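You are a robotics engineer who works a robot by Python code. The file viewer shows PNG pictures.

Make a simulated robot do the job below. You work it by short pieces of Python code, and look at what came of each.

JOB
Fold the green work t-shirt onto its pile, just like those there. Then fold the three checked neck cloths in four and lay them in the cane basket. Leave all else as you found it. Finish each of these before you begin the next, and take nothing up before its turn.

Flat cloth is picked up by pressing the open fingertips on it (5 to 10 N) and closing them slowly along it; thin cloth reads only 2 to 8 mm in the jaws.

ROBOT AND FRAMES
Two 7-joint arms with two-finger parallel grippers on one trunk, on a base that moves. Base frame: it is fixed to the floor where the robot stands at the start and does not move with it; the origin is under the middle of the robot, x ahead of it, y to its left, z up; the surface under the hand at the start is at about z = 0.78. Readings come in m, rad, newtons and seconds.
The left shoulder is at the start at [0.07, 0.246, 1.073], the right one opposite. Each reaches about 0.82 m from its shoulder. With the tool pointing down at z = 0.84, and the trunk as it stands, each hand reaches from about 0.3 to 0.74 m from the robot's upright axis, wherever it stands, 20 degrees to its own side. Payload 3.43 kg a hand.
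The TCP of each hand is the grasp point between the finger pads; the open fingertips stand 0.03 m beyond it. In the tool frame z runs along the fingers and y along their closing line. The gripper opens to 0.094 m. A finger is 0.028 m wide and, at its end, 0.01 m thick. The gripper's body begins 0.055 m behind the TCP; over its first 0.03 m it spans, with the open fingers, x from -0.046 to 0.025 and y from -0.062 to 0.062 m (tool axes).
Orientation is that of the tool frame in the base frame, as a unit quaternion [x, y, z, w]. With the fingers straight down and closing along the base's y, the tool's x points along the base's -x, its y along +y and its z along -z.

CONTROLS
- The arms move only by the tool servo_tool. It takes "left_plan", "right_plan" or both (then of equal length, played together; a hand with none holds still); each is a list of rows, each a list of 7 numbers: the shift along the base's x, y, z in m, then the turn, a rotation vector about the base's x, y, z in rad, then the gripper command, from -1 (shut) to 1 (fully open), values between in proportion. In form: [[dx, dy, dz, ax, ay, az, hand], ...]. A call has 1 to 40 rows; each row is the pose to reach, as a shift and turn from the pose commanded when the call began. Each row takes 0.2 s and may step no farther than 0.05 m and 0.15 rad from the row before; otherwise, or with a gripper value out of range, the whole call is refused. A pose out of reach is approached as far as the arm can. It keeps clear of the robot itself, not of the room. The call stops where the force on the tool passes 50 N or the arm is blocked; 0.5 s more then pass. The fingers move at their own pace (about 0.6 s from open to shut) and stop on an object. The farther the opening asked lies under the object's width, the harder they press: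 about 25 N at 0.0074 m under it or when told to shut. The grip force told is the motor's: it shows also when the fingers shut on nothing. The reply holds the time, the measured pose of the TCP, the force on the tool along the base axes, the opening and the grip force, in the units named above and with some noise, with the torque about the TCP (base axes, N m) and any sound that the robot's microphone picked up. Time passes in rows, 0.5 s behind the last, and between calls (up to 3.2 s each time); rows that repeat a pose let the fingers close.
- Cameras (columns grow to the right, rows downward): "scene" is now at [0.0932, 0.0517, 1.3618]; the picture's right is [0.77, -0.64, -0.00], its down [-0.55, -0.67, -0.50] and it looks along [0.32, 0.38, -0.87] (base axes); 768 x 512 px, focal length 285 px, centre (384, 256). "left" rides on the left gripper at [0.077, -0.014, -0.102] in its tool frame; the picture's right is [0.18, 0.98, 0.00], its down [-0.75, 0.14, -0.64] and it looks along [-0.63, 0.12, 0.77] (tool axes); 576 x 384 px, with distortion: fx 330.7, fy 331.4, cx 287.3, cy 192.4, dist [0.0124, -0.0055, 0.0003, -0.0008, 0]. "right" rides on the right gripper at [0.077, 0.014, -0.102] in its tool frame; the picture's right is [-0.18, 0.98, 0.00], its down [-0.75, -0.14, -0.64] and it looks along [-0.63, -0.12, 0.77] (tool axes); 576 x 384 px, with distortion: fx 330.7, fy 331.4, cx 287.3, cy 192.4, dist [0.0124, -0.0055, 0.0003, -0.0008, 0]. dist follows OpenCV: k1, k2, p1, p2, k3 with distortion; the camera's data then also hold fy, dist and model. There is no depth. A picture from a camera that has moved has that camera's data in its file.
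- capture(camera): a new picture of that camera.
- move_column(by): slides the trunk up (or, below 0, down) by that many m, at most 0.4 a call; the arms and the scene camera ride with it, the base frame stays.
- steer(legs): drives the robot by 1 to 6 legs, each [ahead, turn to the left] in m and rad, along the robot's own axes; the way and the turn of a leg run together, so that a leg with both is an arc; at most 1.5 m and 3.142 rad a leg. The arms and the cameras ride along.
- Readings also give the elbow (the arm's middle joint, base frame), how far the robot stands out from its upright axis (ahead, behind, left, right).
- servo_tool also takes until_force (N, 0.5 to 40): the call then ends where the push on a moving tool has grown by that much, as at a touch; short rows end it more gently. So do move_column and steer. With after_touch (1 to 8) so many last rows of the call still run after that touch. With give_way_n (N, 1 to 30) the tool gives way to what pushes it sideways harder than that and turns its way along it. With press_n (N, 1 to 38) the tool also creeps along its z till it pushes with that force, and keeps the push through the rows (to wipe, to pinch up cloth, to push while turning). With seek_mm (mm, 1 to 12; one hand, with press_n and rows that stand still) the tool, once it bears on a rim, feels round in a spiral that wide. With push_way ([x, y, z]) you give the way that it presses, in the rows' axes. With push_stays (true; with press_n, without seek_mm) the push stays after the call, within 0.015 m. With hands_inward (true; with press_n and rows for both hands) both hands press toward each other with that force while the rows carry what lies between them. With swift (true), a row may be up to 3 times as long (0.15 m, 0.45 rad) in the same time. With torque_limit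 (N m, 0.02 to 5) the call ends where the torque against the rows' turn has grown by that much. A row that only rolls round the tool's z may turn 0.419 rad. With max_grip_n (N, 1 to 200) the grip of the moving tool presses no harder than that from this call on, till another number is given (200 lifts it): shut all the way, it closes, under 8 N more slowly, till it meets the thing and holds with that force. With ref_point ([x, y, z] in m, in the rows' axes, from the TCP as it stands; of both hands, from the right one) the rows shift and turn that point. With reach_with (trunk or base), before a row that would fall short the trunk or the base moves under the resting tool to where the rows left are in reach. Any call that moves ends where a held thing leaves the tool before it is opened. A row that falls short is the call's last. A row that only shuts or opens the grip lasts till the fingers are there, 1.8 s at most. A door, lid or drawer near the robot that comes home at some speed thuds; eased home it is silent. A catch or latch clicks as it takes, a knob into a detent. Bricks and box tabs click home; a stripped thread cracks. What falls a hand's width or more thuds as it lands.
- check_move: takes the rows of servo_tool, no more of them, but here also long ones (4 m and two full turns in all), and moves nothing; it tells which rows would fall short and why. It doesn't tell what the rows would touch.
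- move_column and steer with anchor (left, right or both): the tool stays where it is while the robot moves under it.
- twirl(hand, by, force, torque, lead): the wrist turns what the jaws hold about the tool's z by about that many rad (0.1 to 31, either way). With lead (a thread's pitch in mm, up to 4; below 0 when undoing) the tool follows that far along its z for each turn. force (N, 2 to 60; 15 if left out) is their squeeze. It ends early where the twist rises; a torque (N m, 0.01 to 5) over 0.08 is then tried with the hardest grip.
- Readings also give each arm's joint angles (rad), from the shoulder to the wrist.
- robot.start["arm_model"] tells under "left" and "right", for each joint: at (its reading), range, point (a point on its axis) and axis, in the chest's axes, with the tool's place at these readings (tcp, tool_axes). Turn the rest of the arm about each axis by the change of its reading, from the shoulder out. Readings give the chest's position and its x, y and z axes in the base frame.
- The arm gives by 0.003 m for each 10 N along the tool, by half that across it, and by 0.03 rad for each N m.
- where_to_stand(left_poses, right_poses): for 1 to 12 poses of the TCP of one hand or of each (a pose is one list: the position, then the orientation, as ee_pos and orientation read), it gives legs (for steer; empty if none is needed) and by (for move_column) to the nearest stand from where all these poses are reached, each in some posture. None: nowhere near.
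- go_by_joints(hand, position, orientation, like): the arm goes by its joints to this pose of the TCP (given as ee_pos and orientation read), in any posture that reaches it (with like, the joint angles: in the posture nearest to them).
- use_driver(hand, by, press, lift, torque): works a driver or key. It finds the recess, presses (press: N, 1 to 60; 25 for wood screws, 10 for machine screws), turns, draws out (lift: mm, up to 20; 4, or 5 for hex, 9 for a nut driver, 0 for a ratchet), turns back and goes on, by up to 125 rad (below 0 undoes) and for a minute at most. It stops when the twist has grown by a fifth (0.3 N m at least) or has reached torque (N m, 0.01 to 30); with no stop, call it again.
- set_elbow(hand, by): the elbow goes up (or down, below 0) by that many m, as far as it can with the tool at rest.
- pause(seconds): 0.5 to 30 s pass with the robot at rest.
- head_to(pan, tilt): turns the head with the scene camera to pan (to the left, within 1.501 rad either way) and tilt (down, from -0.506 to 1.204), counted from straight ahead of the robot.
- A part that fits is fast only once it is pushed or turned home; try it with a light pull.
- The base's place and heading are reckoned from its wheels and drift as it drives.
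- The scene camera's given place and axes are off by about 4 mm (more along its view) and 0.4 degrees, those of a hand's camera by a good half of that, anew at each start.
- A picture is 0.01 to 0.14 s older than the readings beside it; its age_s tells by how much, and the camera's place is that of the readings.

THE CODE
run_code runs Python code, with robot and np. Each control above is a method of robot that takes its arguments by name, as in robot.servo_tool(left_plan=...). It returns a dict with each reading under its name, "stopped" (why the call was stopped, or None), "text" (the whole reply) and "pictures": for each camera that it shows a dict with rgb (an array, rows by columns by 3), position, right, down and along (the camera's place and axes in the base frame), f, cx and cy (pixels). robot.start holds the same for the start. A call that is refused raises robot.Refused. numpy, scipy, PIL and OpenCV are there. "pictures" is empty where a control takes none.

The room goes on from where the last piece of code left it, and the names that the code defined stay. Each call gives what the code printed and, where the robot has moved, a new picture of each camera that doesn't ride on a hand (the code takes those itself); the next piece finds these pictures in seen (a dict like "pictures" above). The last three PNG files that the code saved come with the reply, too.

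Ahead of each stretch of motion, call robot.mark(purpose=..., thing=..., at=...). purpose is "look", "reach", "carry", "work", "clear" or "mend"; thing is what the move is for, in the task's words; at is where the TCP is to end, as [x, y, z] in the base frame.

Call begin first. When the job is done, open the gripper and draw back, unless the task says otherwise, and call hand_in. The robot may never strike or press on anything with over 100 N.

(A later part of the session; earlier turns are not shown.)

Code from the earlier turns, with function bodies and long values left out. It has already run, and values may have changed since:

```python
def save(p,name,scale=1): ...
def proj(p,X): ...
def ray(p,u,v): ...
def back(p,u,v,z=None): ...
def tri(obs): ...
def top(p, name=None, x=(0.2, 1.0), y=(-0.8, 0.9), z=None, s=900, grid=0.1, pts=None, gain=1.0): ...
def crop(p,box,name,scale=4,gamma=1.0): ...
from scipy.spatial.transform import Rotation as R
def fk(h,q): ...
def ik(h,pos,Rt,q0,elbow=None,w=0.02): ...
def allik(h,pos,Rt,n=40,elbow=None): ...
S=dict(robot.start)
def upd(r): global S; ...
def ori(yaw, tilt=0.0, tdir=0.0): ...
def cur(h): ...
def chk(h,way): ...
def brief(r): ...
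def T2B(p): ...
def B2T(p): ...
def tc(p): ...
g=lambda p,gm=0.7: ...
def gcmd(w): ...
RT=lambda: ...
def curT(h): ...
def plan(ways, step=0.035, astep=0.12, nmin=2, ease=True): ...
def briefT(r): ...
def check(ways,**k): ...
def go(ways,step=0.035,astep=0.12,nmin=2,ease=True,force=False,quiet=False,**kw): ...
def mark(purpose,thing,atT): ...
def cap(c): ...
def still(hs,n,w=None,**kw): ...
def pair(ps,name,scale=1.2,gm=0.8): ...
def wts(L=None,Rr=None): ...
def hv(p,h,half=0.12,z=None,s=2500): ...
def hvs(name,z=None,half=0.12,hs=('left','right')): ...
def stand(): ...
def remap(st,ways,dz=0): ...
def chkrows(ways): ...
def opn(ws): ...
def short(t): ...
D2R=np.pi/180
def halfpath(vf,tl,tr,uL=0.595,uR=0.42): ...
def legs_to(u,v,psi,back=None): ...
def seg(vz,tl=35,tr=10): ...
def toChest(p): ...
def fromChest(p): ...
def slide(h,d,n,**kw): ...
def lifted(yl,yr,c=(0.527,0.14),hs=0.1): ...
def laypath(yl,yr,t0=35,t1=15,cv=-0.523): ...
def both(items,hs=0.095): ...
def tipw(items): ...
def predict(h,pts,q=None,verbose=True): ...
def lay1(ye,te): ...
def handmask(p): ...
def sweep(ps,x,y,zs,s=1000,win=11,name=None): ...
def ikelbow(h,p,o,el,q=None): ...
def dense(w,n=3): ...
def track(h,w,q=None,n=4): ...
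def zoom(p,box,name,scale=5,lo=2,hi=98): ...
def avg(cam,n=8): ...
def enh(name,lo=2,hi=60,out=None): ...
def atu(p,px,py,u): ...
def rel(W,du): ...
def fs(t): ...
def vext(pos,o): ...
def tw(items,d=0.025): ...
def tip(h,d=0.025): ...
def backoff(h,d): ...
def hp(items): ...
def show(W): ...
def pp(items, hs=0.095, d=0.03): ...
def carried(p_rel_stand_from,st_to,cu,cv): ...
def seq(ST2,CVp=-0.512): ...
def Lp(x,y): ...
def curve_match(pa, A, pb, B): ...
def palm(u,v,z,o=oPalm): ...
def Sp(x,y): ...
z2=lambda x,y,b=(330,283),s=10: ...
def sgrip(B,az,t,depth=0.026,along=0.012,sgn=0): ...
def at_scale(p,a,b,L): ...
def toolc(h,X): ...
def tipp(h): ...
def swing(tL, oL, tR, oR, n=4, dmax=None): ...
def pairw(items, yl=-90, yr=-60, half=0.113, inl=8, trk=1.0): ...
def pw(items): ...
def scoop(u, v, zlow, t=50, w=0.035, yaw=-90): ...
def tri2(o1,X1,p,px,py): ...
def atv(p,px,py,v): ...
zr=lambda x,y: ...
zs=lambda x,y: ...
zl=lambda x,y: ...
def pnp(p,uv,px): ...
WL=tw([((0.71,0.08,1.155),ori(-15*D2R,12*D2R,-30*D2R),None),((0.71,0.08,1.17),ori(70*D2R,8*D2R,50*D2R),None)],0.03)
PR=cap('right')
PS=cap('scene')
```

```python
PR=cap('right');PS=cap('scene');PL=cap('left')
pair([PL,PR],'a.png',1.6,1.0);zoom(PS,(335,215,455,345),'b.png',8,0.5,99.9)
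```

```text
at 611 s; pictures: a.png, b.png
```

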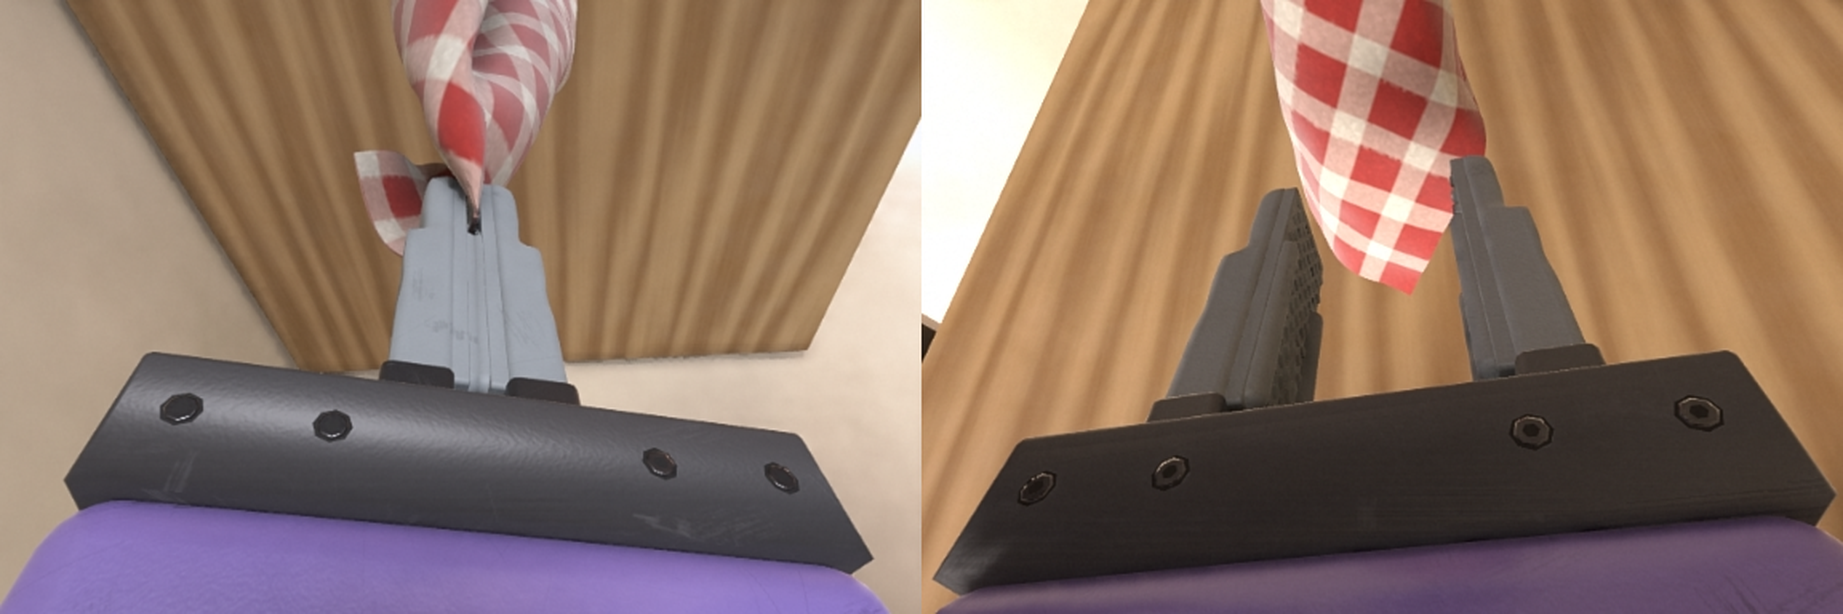

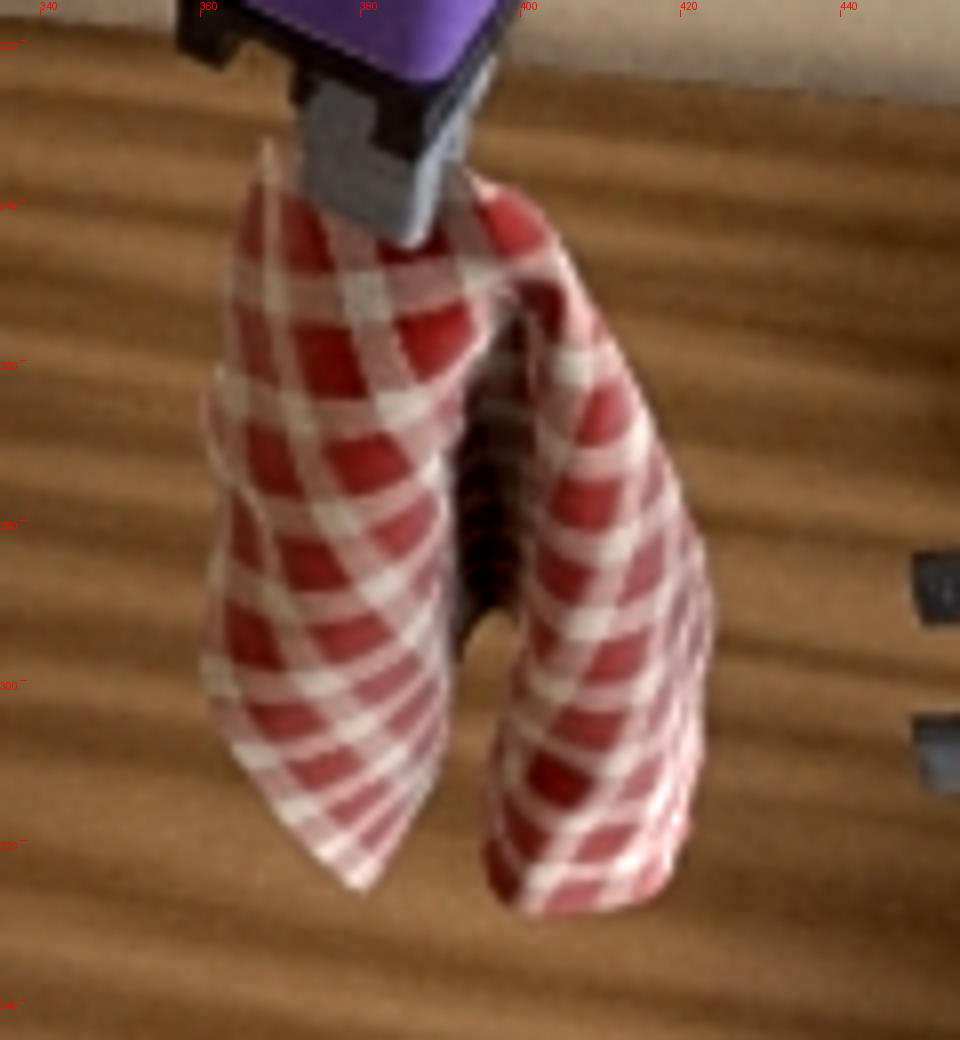

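```python
PR=avg('right',2);PS=avg('scene',2)
zoom(PR,(220,20,380,200),'a.png',6,0.5,99.9)
zs=lambda x,y:(335+x/8,215+y/8)
for z in(0.88,0.9,0.92):print('D',back(PS,*zs(362,888),z).round(3))
```

```text
D [0.664 0.08  0.88 ]
D [0.656 0.079 0.9  ]
D [0.648 0.077 0.92 ]
at 611 s; pictures: a.png
```

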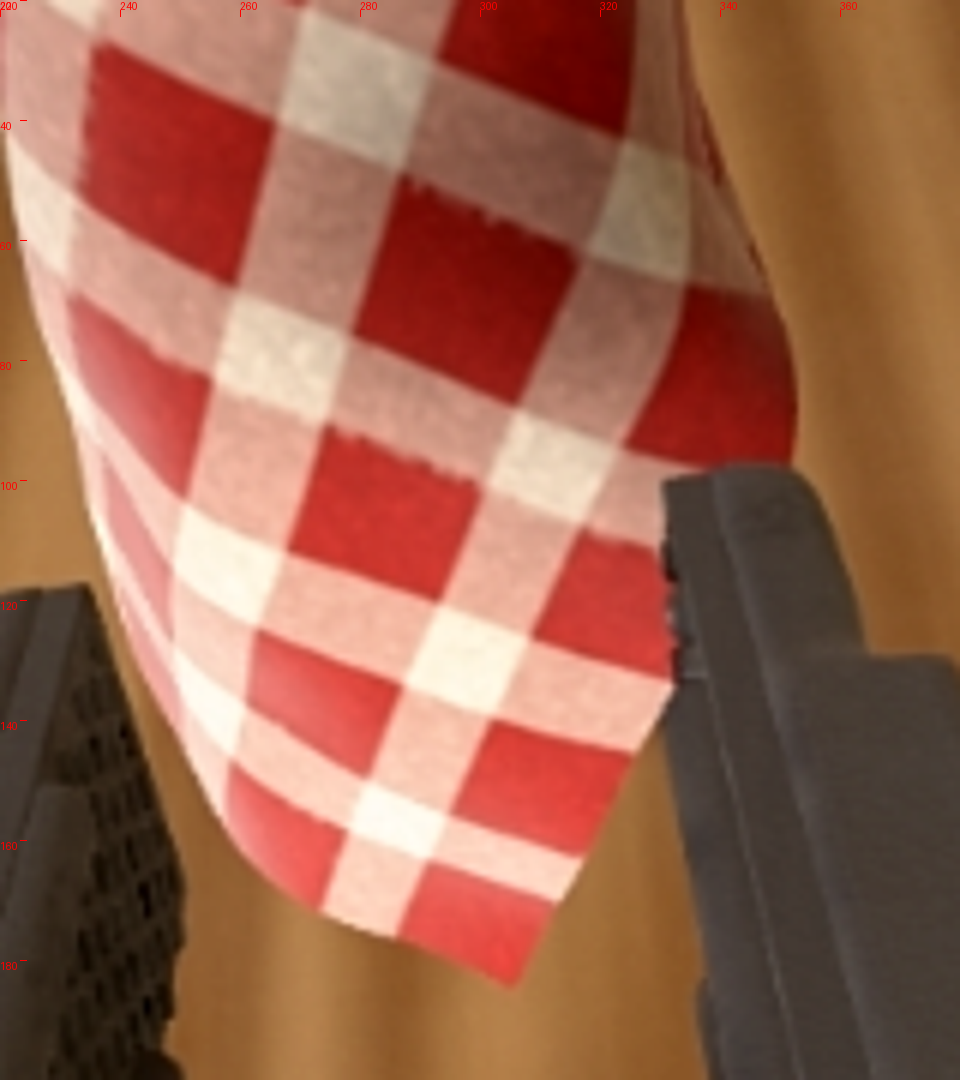

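```python
zr=lambda x,y:(220+x/6,20+y/6)
d_,p_=0.0175,0.029
pnp(PR,[(0,0),(d_,0),(p_,0),(p_+d_,0),(0,d_),(0,p_),(d_,d_),(p_,p_),(p_+d_,d_),(2*p_,p_)],[zr(*q) for q in[(515,988),(558,902),(582,860),(637,750),(398,938),(322,908),(430,860),(368,778),(490,720),(440,600)]])
print(PR['position'])
```

```text
7.67 [ 0.713 -0.02   0.861] e1 [0.43 0.03 0.9 ] e2 [-0.87  0.3   0.4 ]
40.55 [ 0.716 -0.037  0.882] e1 [ 0.33  0.93 -0.16] e2 [-0.86  0.37  0.35]
[ 0.73  -0.173  1.09 ]
at 611 s; pictures: none, as the robot has not moved
```

```python
o0=curT('left')[1];Rz=R.from_rotvec([0,0,-72*D2R])
WL=tw([((0.785,0.05,1.215),Rz*o0,None)],0.03)
print(check({'left':WL}));track('left',[curT('left')]+[(w[0],w[1]) for w in WL],n=8)
Cp=np.array([0.785,0.05,1.215])+Rz.apply(np.array([0.713,-0.02,0.861])-tipp('left'));print(Cp,Rz.apply([-0.87,0.3,0.4]))
oS=ori(-90*D2R,88*D2R,90*D2R)
WR=[((Cp[0],Cp[1]-0.09,Cp[2]+0.02),oS,0.035),((Cp[0],Cp[1]-0.005,Cp[2]+0.015),oS,0.035)]
print(check({'right':WR}));track('right',[curT('right')]+[(w[0],w[1]) for w in WR])
```

```text
13 rows: every row is in reach
[0.78 0.05 1.24] [ 2.57  0.18  0.82  1.54 -0.2  -1.43  1.24] 0.0 el [0.53 0.3  1.49]
[0.691 0.017 0.906] [0.016 0.92  0.4  ]
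7 rows: every row is in reach
[ 0.69 -0.07  0.93] [ 0.64  0.93  1.81  1.6   2.62  1.07 -2.46] 0.0 el [ 0.46 -0.44  1.1 ]
[0.69 0.01 0.92] [ 0.66  0.74  1.78  1.58  2.63  0.88 -2.36] 0.0 el [ 0.48 -0.4   1.08]
at 611 s; pictures: scene
```

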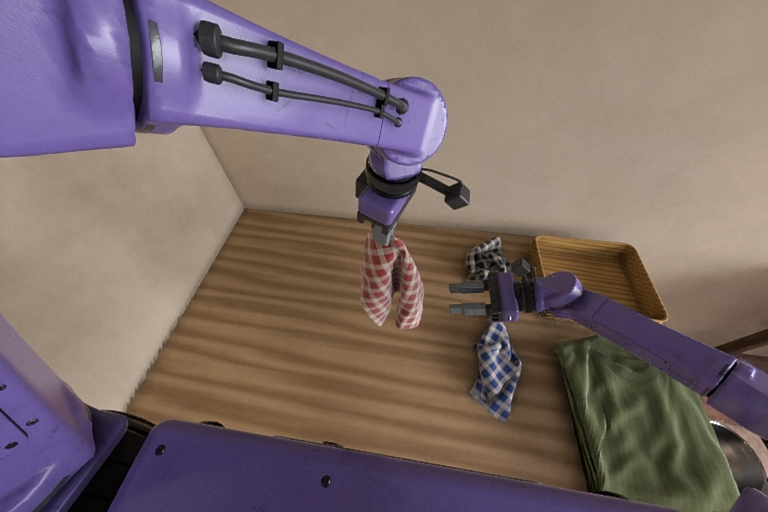

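```python
WL=tw([((0.785,0.10,1.215),Rz*o0,None)],0.03)
WR=[((0.69,-0.045,0.935),oS,0.035)]
mark('reach','red checked neck cloth',(0.69,0.06,0.92))
go({'left':WL,'right':WR},astep=0.09)
PR=cap('right');PS=cap('scene')
crop(PR,(0,0,576,384),'a.png',2);zoom(PS,(335,195,455,345),'b.png',7,0.5,99.9)
```

```text
t 615.1 stopped None
  left [0.7808, 0.1015, 1.2449] yaw -2 z [0.13, -0.05, -0.99] F [0.4, -1.5, -0.5] w 0.0019 gf 12.5 q [2.56, 0.35, 0.84, 1.65, -0.31, -1.47, 1.26] el [0.52, 0.35, 1.47]
  right [0.6903, -0.045, 0.9349] yaw -100 z [-0.0, 1.0, -0.03] F [-2.4, 0.0, 0.7] w 0.0366 gf 0.2 q [0.6, 0.88, 1.88, 1.64, 2.56, 1.0, -2.35] el [0.46, -0.43, 1.09]
  base [0.277, 0.027] -0.021 chestz 1.2567 out [0.54, 0.27, 0.4, 0.53]
  > left joints allow a turn about the tool's z of: [5.411, -2.443]
  > right joints allow a turn about the tool's z of: [5.411, -0.873]
at 615 s; pictures: scene, a.png, b.png
```

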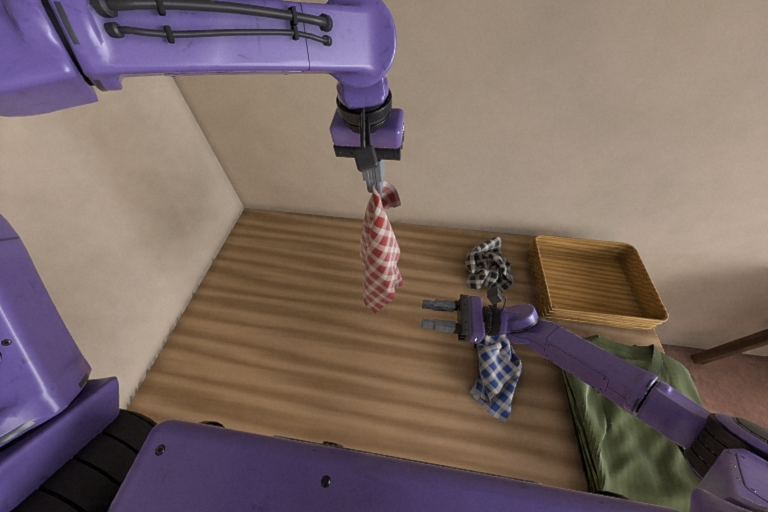

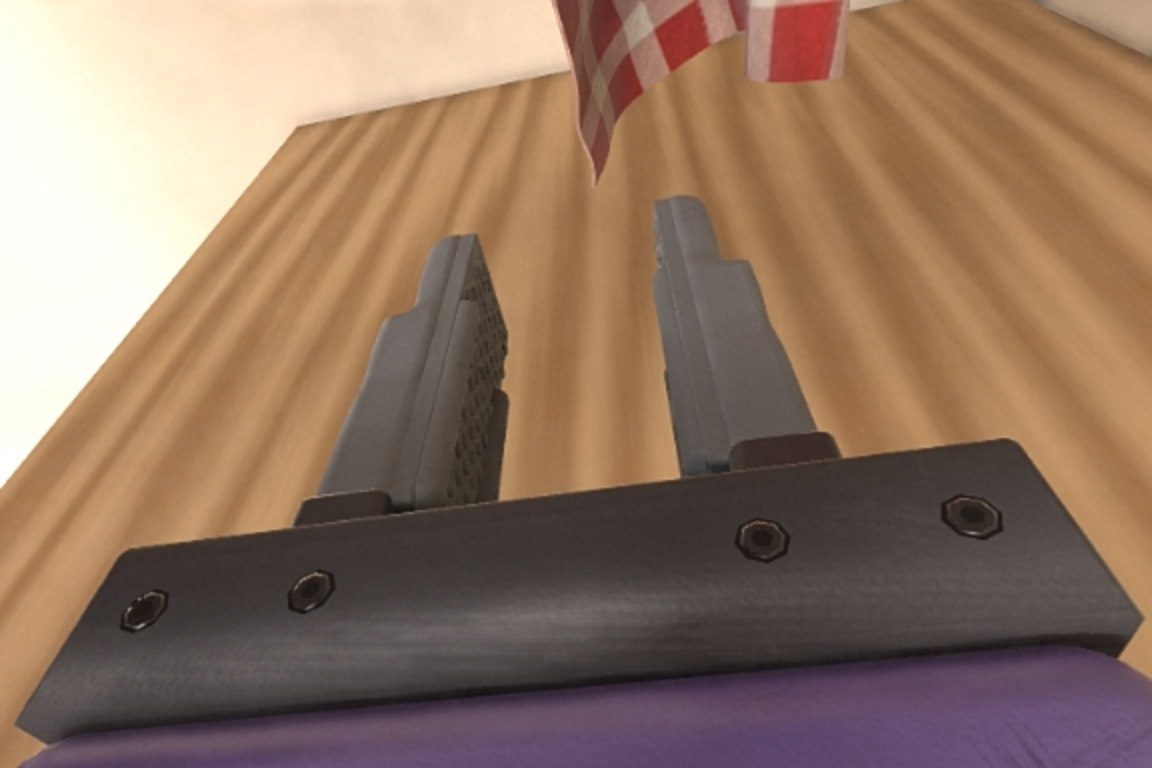

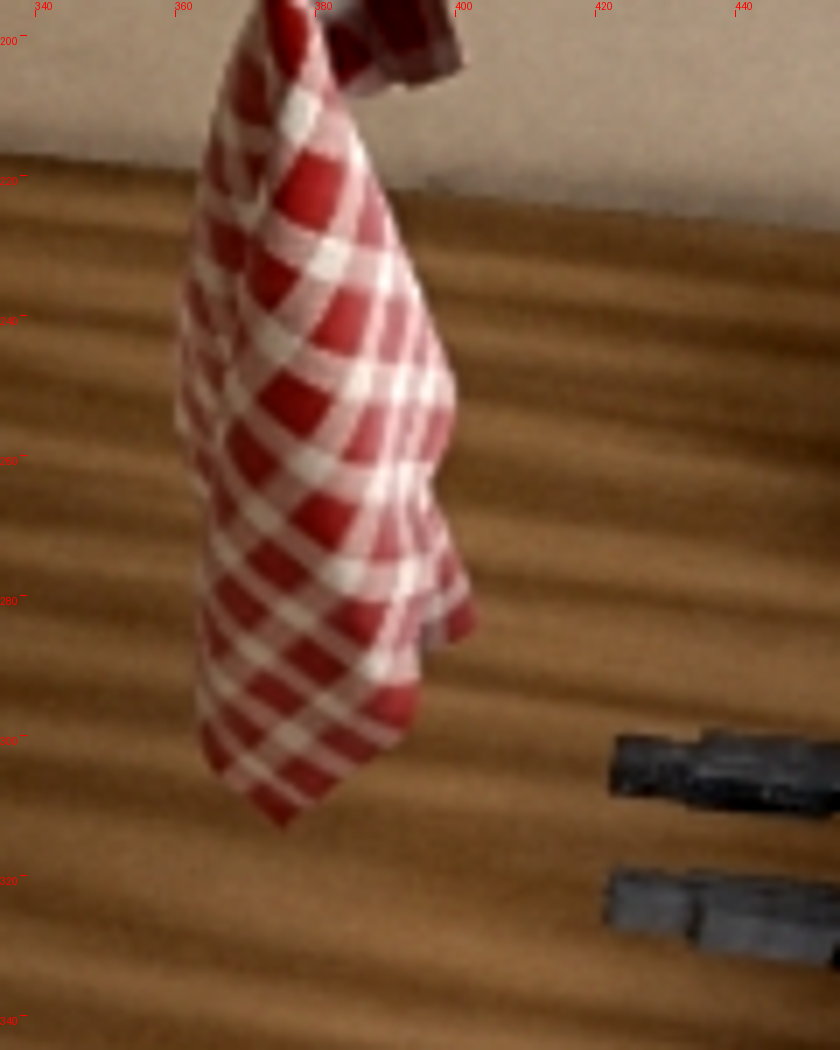

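```python
PR=cap('right');PS=cap('scene')
zoom(PR,(250,0,440,130),'a.png',6,0.5,99.9);zoom(PS,(350,260,420,330),'b.png',13,0.5,99.9)
Cc,e=tri([(PR,596/2,188/2),(PS,335+283/7,195+830/7)]);print(Cc,e,toolc('right',Cc))
```

```text
[0.69  0.096 0.901] [0.0042495414195471825, 0.004249541419547044] [-0.029 -0.     0.142]
at 618 s; pictures: a.png, b.png
```

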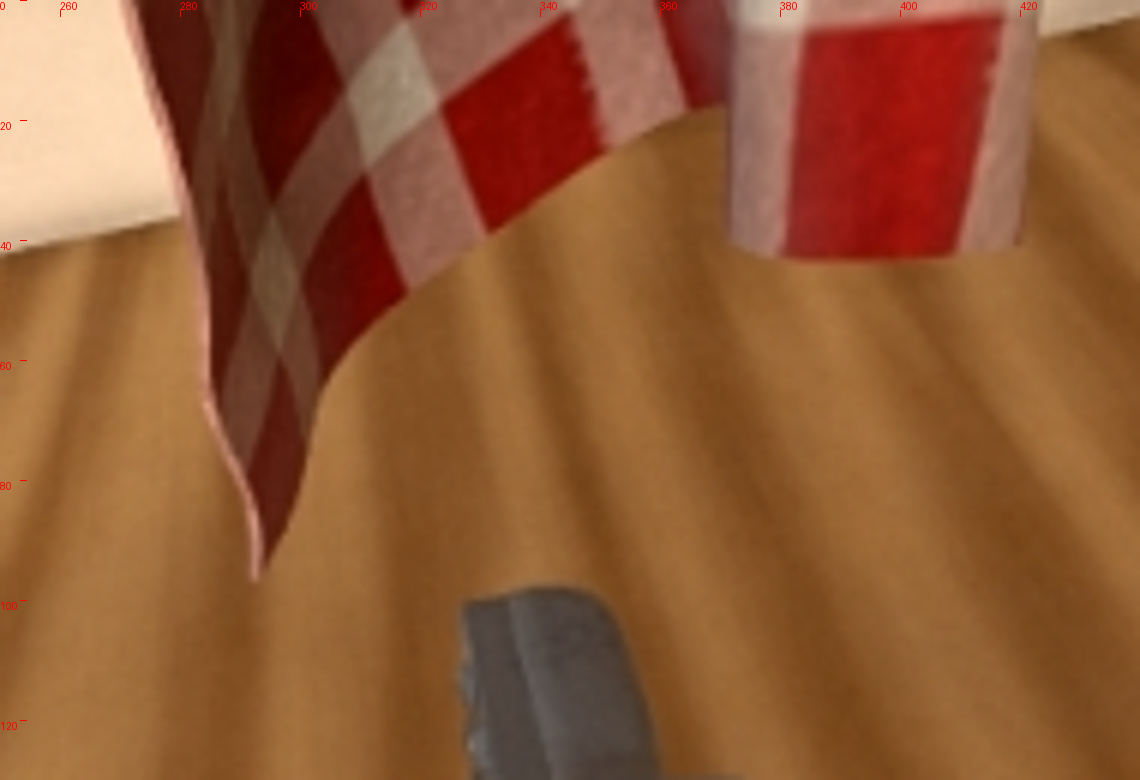

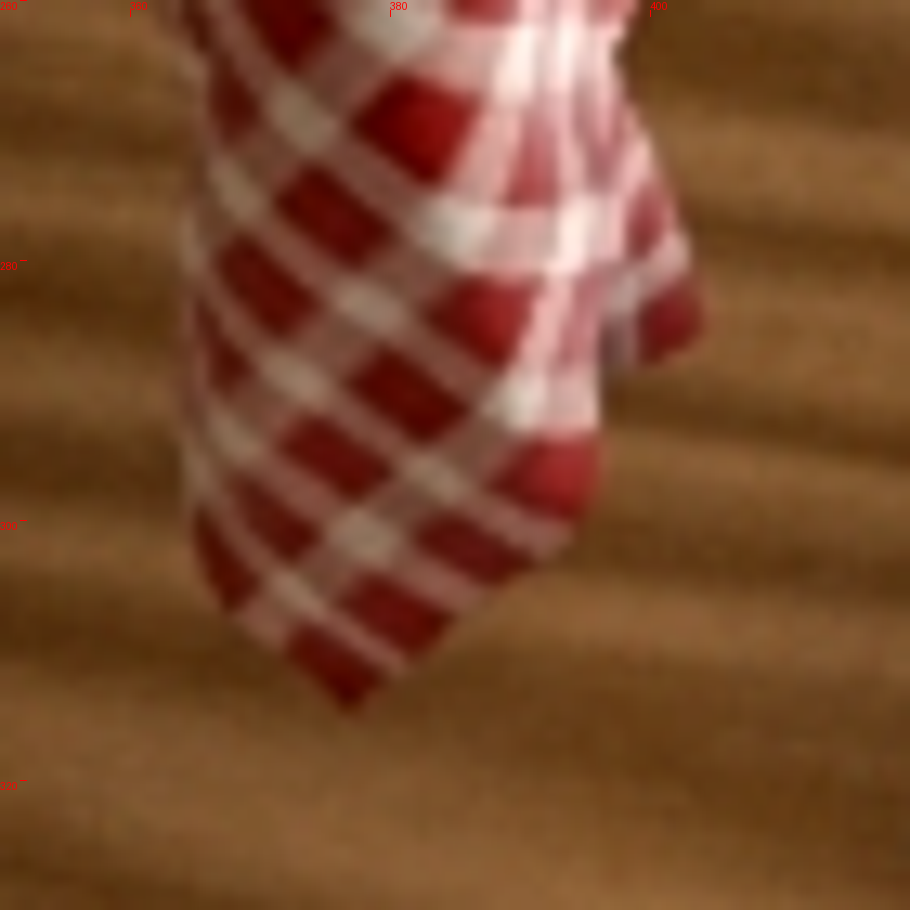

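```python
Cc,e=tri([(PR,292.5,97),(PS,376.9,314.8)]);Cc=atv(PR,292.5,97,Cc[1]+0.002);print(Cc,e)
p0,o=curT('right');tc_=toolc('right',Cc);print(tc_)
dlt=np.array([tc_[0]+0.016,tc_[1],tc_[2]-0.009])
p2=p0+o.apply(dlt);p1=p2-o.apply([0,0,0.05])
mark('reach','red checked neck cloth',p2)
go({'right':[(p1,o,0.033),(p2,o,0.03)]},step=0.02,quiet=True)
P1=cap('right');PS=cap('scene')
crop(P1,(150,0,450,260),'a.png',3.5);zoom(PS,(350,260,420,330),'b.png',13,0.5,99.9)
```

```text
[0.689 0.094 0.902] [0.003614167646440499, 0.00361416764644044]
[-0.028 -0.001  0.14 ]
at 620 s; pictures: scene, a.png, b.png
```

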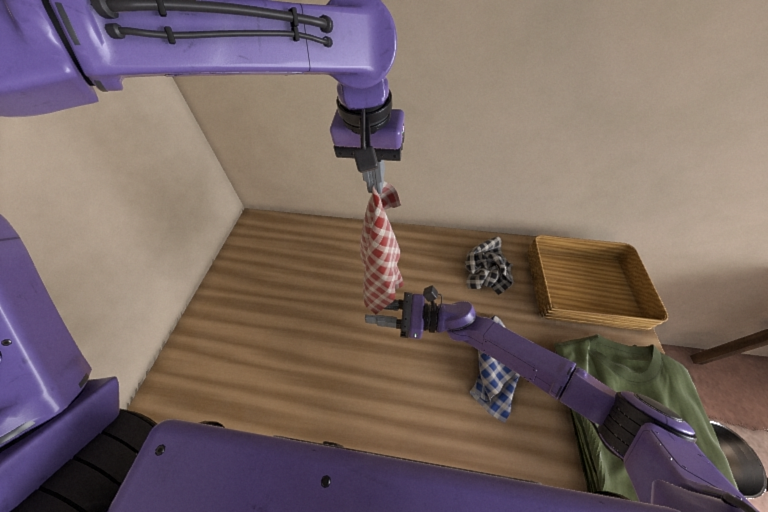

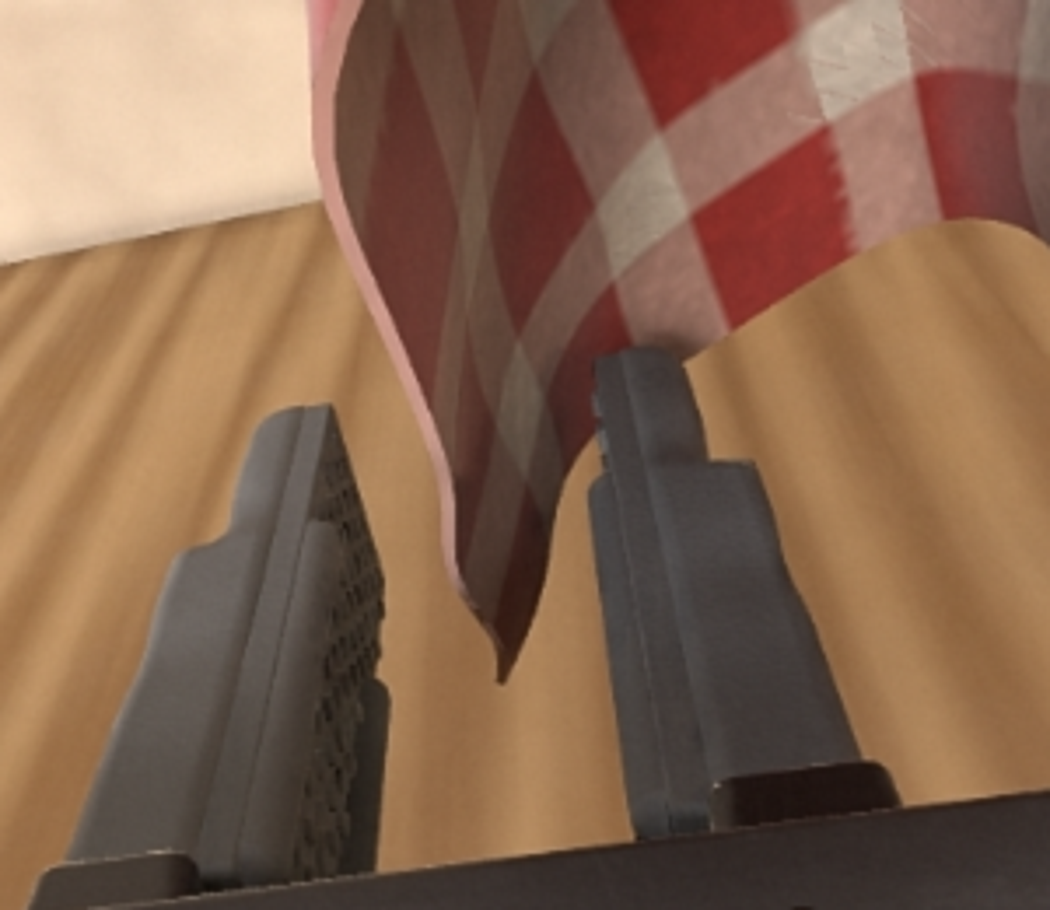

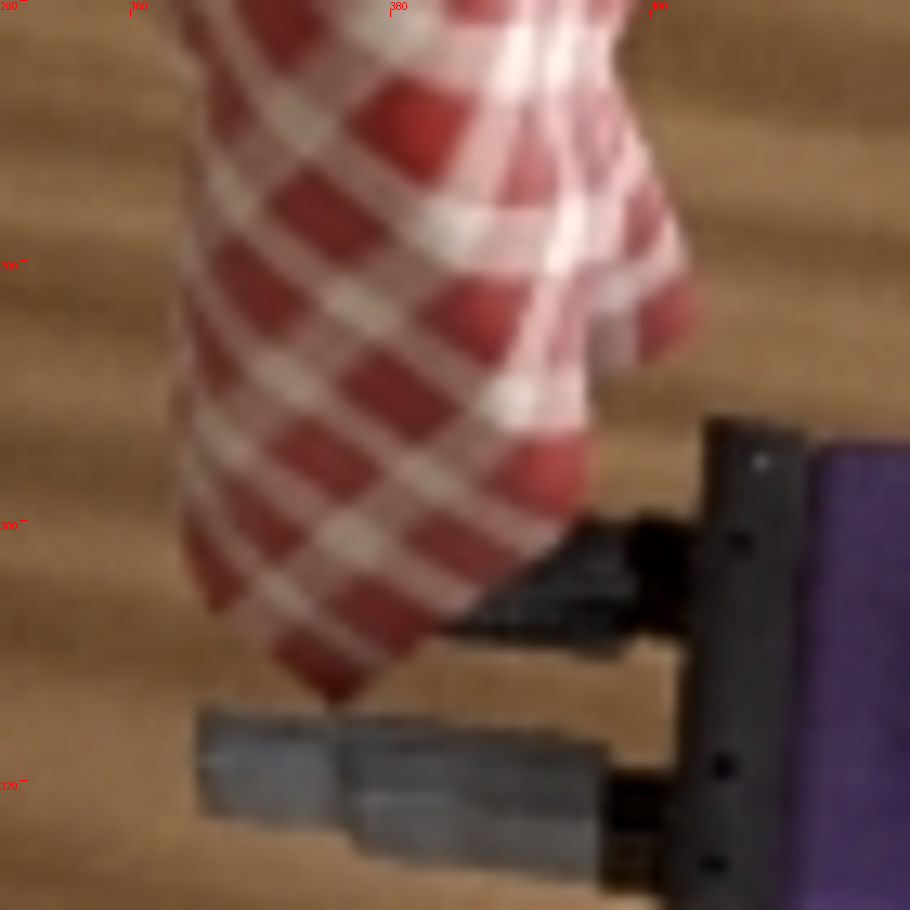

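```python
p0,o=curT('right');p1=p0+o.apply([-0.001,-0.001,-0.004])
go({'right':[(p1,o,0.0),(p1,o,0.0)]},nmin=5,ease=False,max_grip_n=12,quiet=True);print(S['right_grip_width'],S['right_grasp_force'])
P1=cap('right');crop(P1,(150,0,450,260),'a.png',3.5)
WL=tw([((0.765,0.19,1.16),ori(-45*D2R,18*D2R,-70*D2R),None),((0.72,0.21,1.05),ori(-90*D2R,40*D2R,-90*D2R),None)],0.03)
WR=tw([((0.70,0.04,1.01),ori(-90*D2R,45*D2R,90*D2R),None),((0.71,0.02,1.175),ori(-80*D2R,5*D2R,90*D2R),None)],0.03)
print(check({'left':WL,'right':WR}))
for h,w in(('left',WL),('right',WR)):track(h,[curT(h)]+[(x[0],x[1]) for x in w],n=8)
```

```text
0.0063 23.3
16 rows: every row is in reach
[0.76 0.2  1.19] [ 2.41  0.92  0.91  1.93 -0.58 -1.4   0.42] 0.0 el [0.5  0.48 1.39]
[0.72 0.23 1.07] [ 2.02  1.31  0.97  2.04 -0.61 -1.14 -0.8 ] 0.0 el [0.45 0.54 1.28]
[0.7  0.02 1.03] [ 1.73  0.75  1.14  2.02  1.87  0.61 -0.83] 0.0 el [ 0.57 -0.4   1.28]
[0.71 0.02 1.2 ] [ 2.33  0.33  1.15  1.73  1.85  1.54 -1.05] 0.0 el [ 0.55 -0.29  1.44]
at 622 s; pictures: scene, a.png
```

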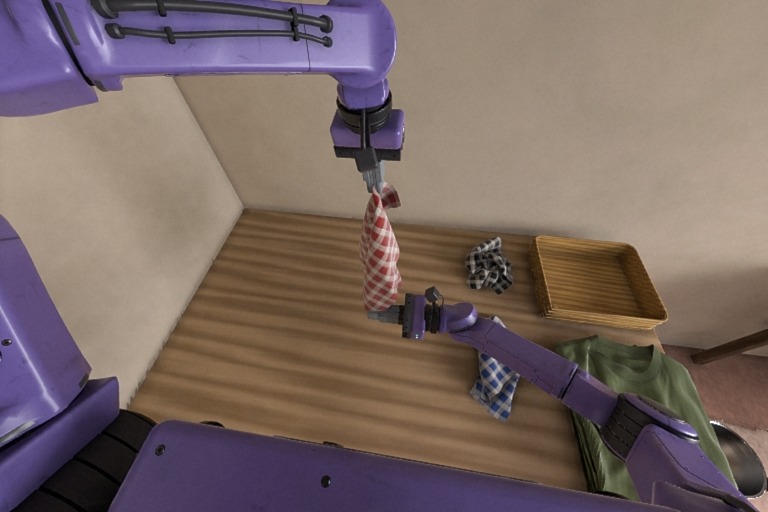

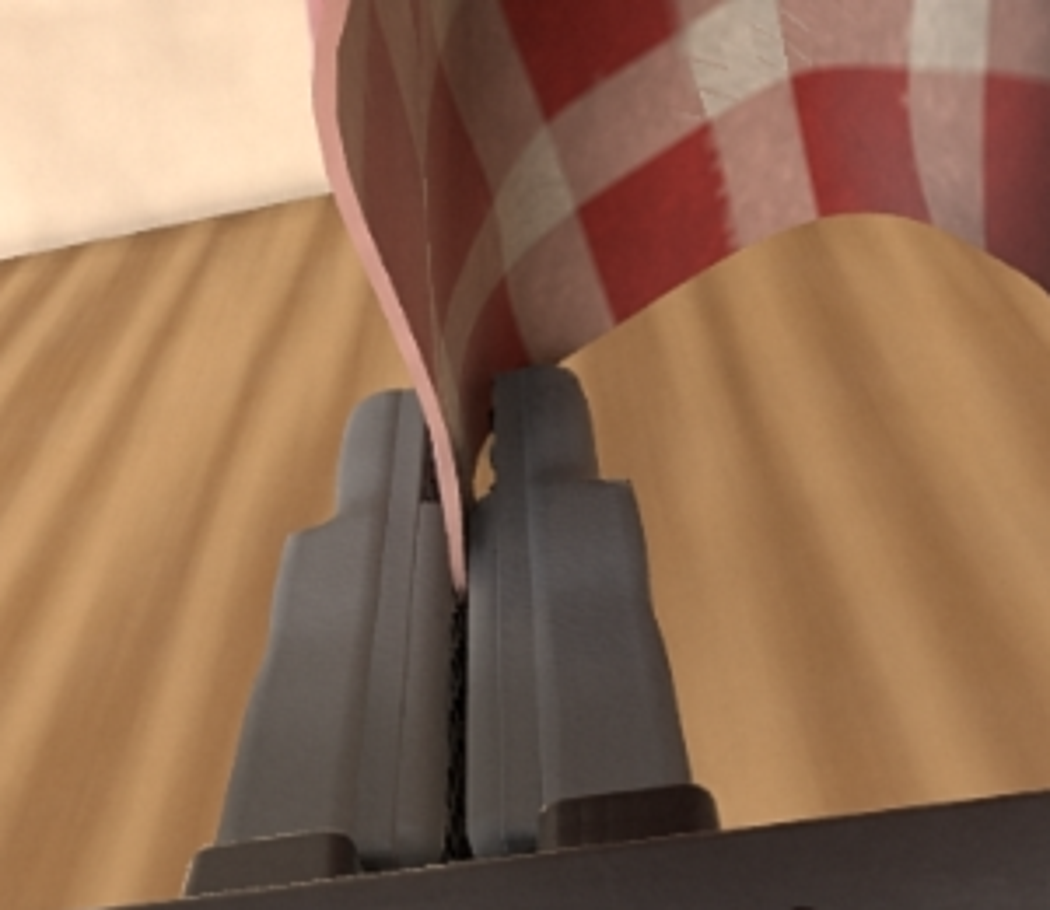

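```python
mark('carry','red checked neck cloth',WR[-1][0])
WL2=WL+tw([((0.715,0.17,1.0),ori(-92*D2R,58*D2R,-92*D2R),None)],0.03)
WR2=WR+tw([((0.71,0.02,1.19),ori(-80*D2R),None)],0.03)
go({'left':WL2,'right':WR2},step=0.03,astep=0.11,quiet=True)
opn({'left':0.035})
go({'left':tw([((0.715,0.205,0.985),ori(-95*D2R,72*D2R,-95*D2R),0.04)],0.03)},step=0.02)
PL=cap('left');PS=cap('scene')
crop(PL,(0,0,576,384),'a.png',2);zoom(PS,(335,215,475,345),'b.png',7,0.5,99.9)
```

```text
t 628.5 stopped None
  left [0.7177, 0.2336, 0.9947] yaw -95 z [-0.08, -0.95, -0.31] F [-2.9, -1.6, 1.7] w 0.0411 gf 0.0 q [1.5, 1.23, 1.06, 1.71, 0.17, -1.2, -1.72] el [0.48, 0.53, 1.23]
  right [0.7107, 0.0205, 1.2201] yaw -80 z [-0.0, -0.0, -1.0] F [-0.2, 0.1, -0.9] w 0.0063 gf 22.4 q [2.37, 0.25, 1.13, 1.66, 1.84, 1.65, -1.11] el [0.55, -0.27, 1.45]
  base [0.277, 0.027] -0.021 chestz 1.2572 out [0.5, 0.27, 0.58, 0.36]
  > left joints allow a turn about the tool's z of: [1.396, -5.236]
at 629 s; pictures: scene, a.png, b.png
```

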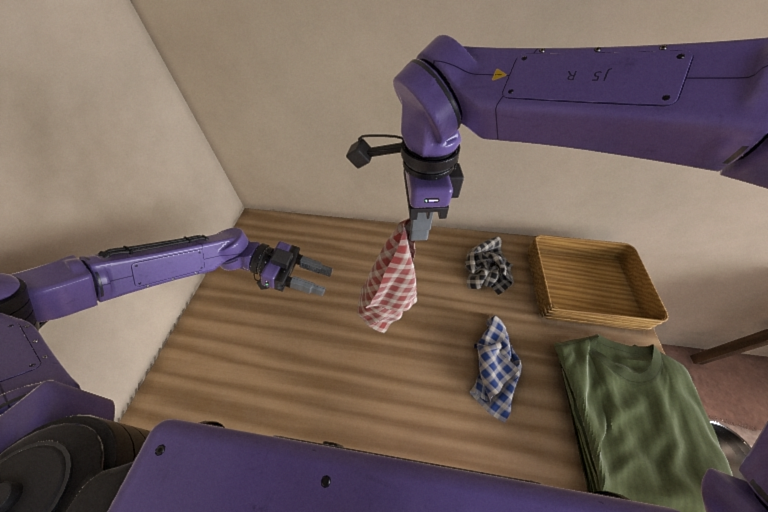

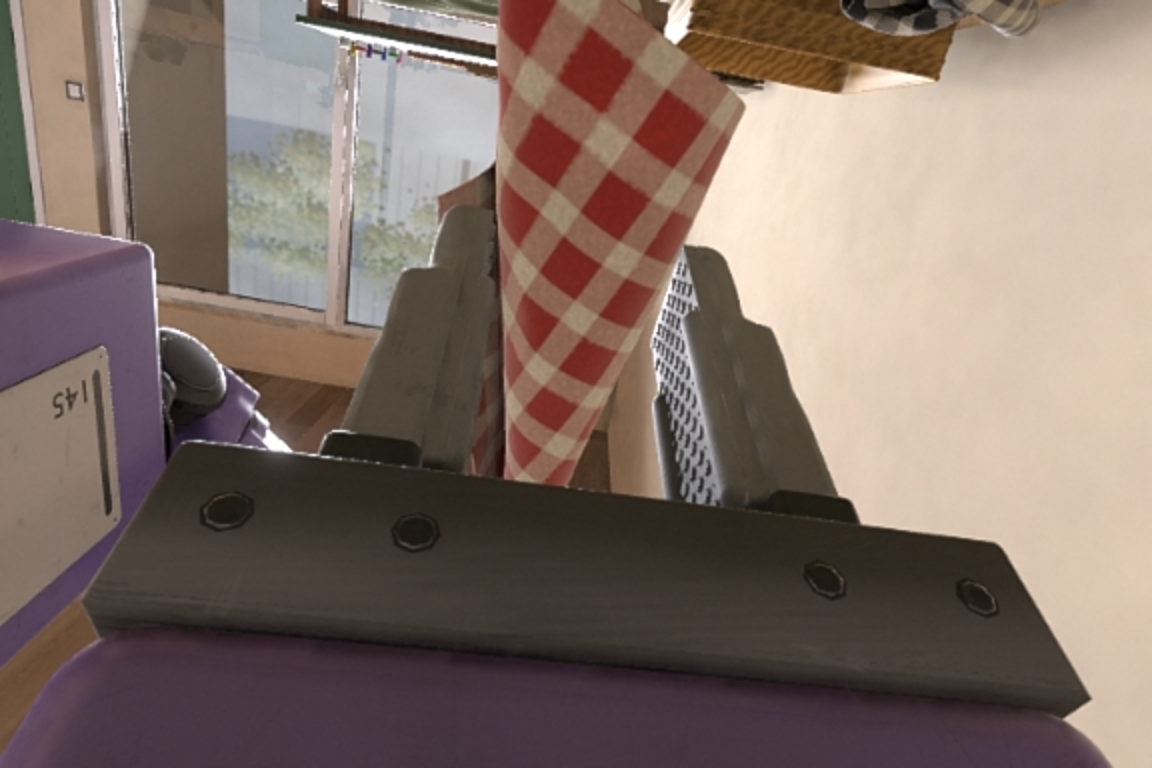

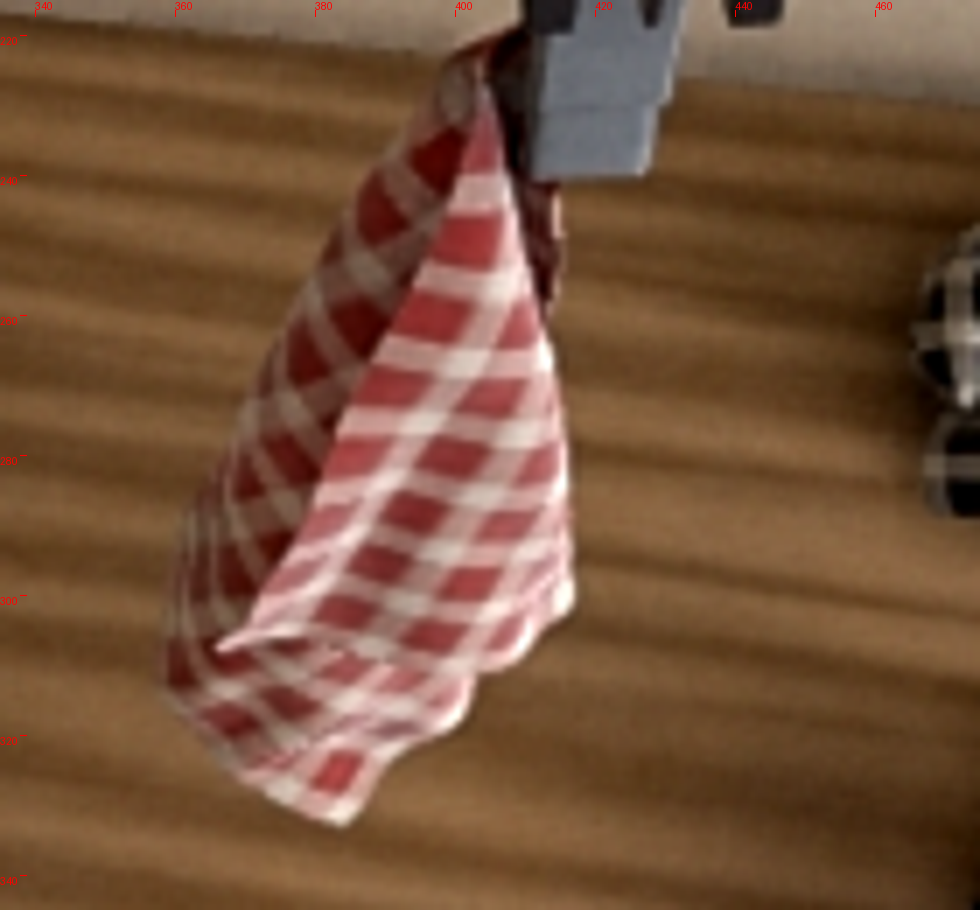

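```python
PL=cap('left');PS=cap('scene');PR=cap('right')
zoom(PL,(190,0,400,250),'a.png',4.2,0.5,99.5);zoom(PS,(335,215,475,345),'b.png',7,0.5,99.9);crop(PR,(150,0,450,260),'c.png',3)
```

```text
at 632 s; pictures: a.png, b.png, c.png
```

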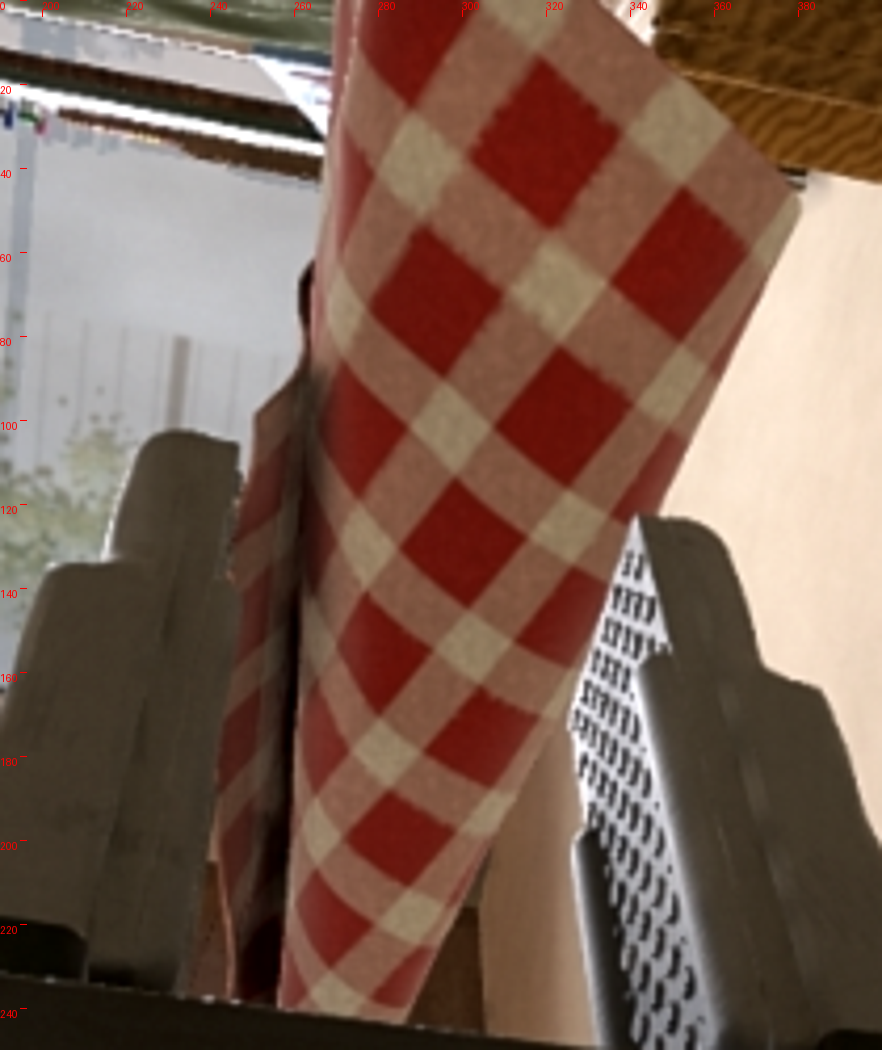

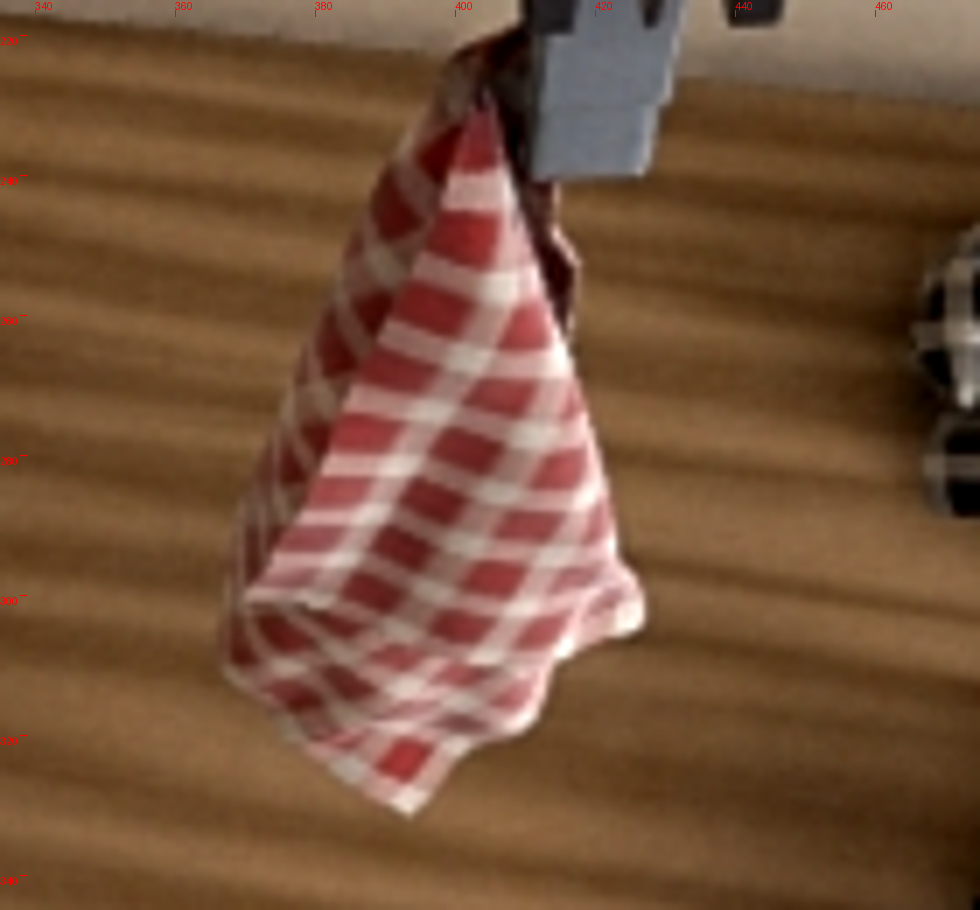

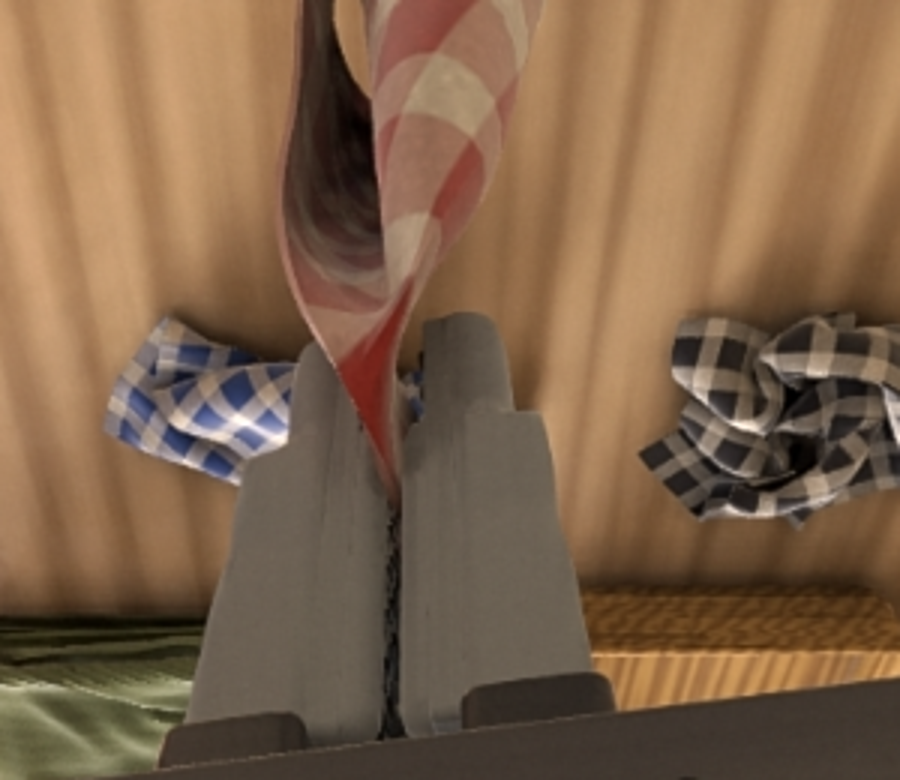

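```python
Bn,e=tri([(PL,250.7,98),(PS,369.7,300.4)]);print(Bn,e)
p,o,d,e_=sgrip(Bn,-97,72)
mark('reach','red checked neck cloth',p)
go({'left':[(p-0.06*d+o.apply([0,-0.008,0]),o,0.032)]},step=0.02,quiet=True)
PL=cap('left');PS=cap('scene')
zoom(PL,(190,0,400,250),'a.png',4.2,0.5,99.5);zoom(PS,(325,250,445,345),'b.png',8,0.5,99.9)
```

```text
[0.682 0.105 0.981] [0.0023494896592292113, 0.0023494896592293844]
at 634 s; pictures: scene, a.png, b.png
```

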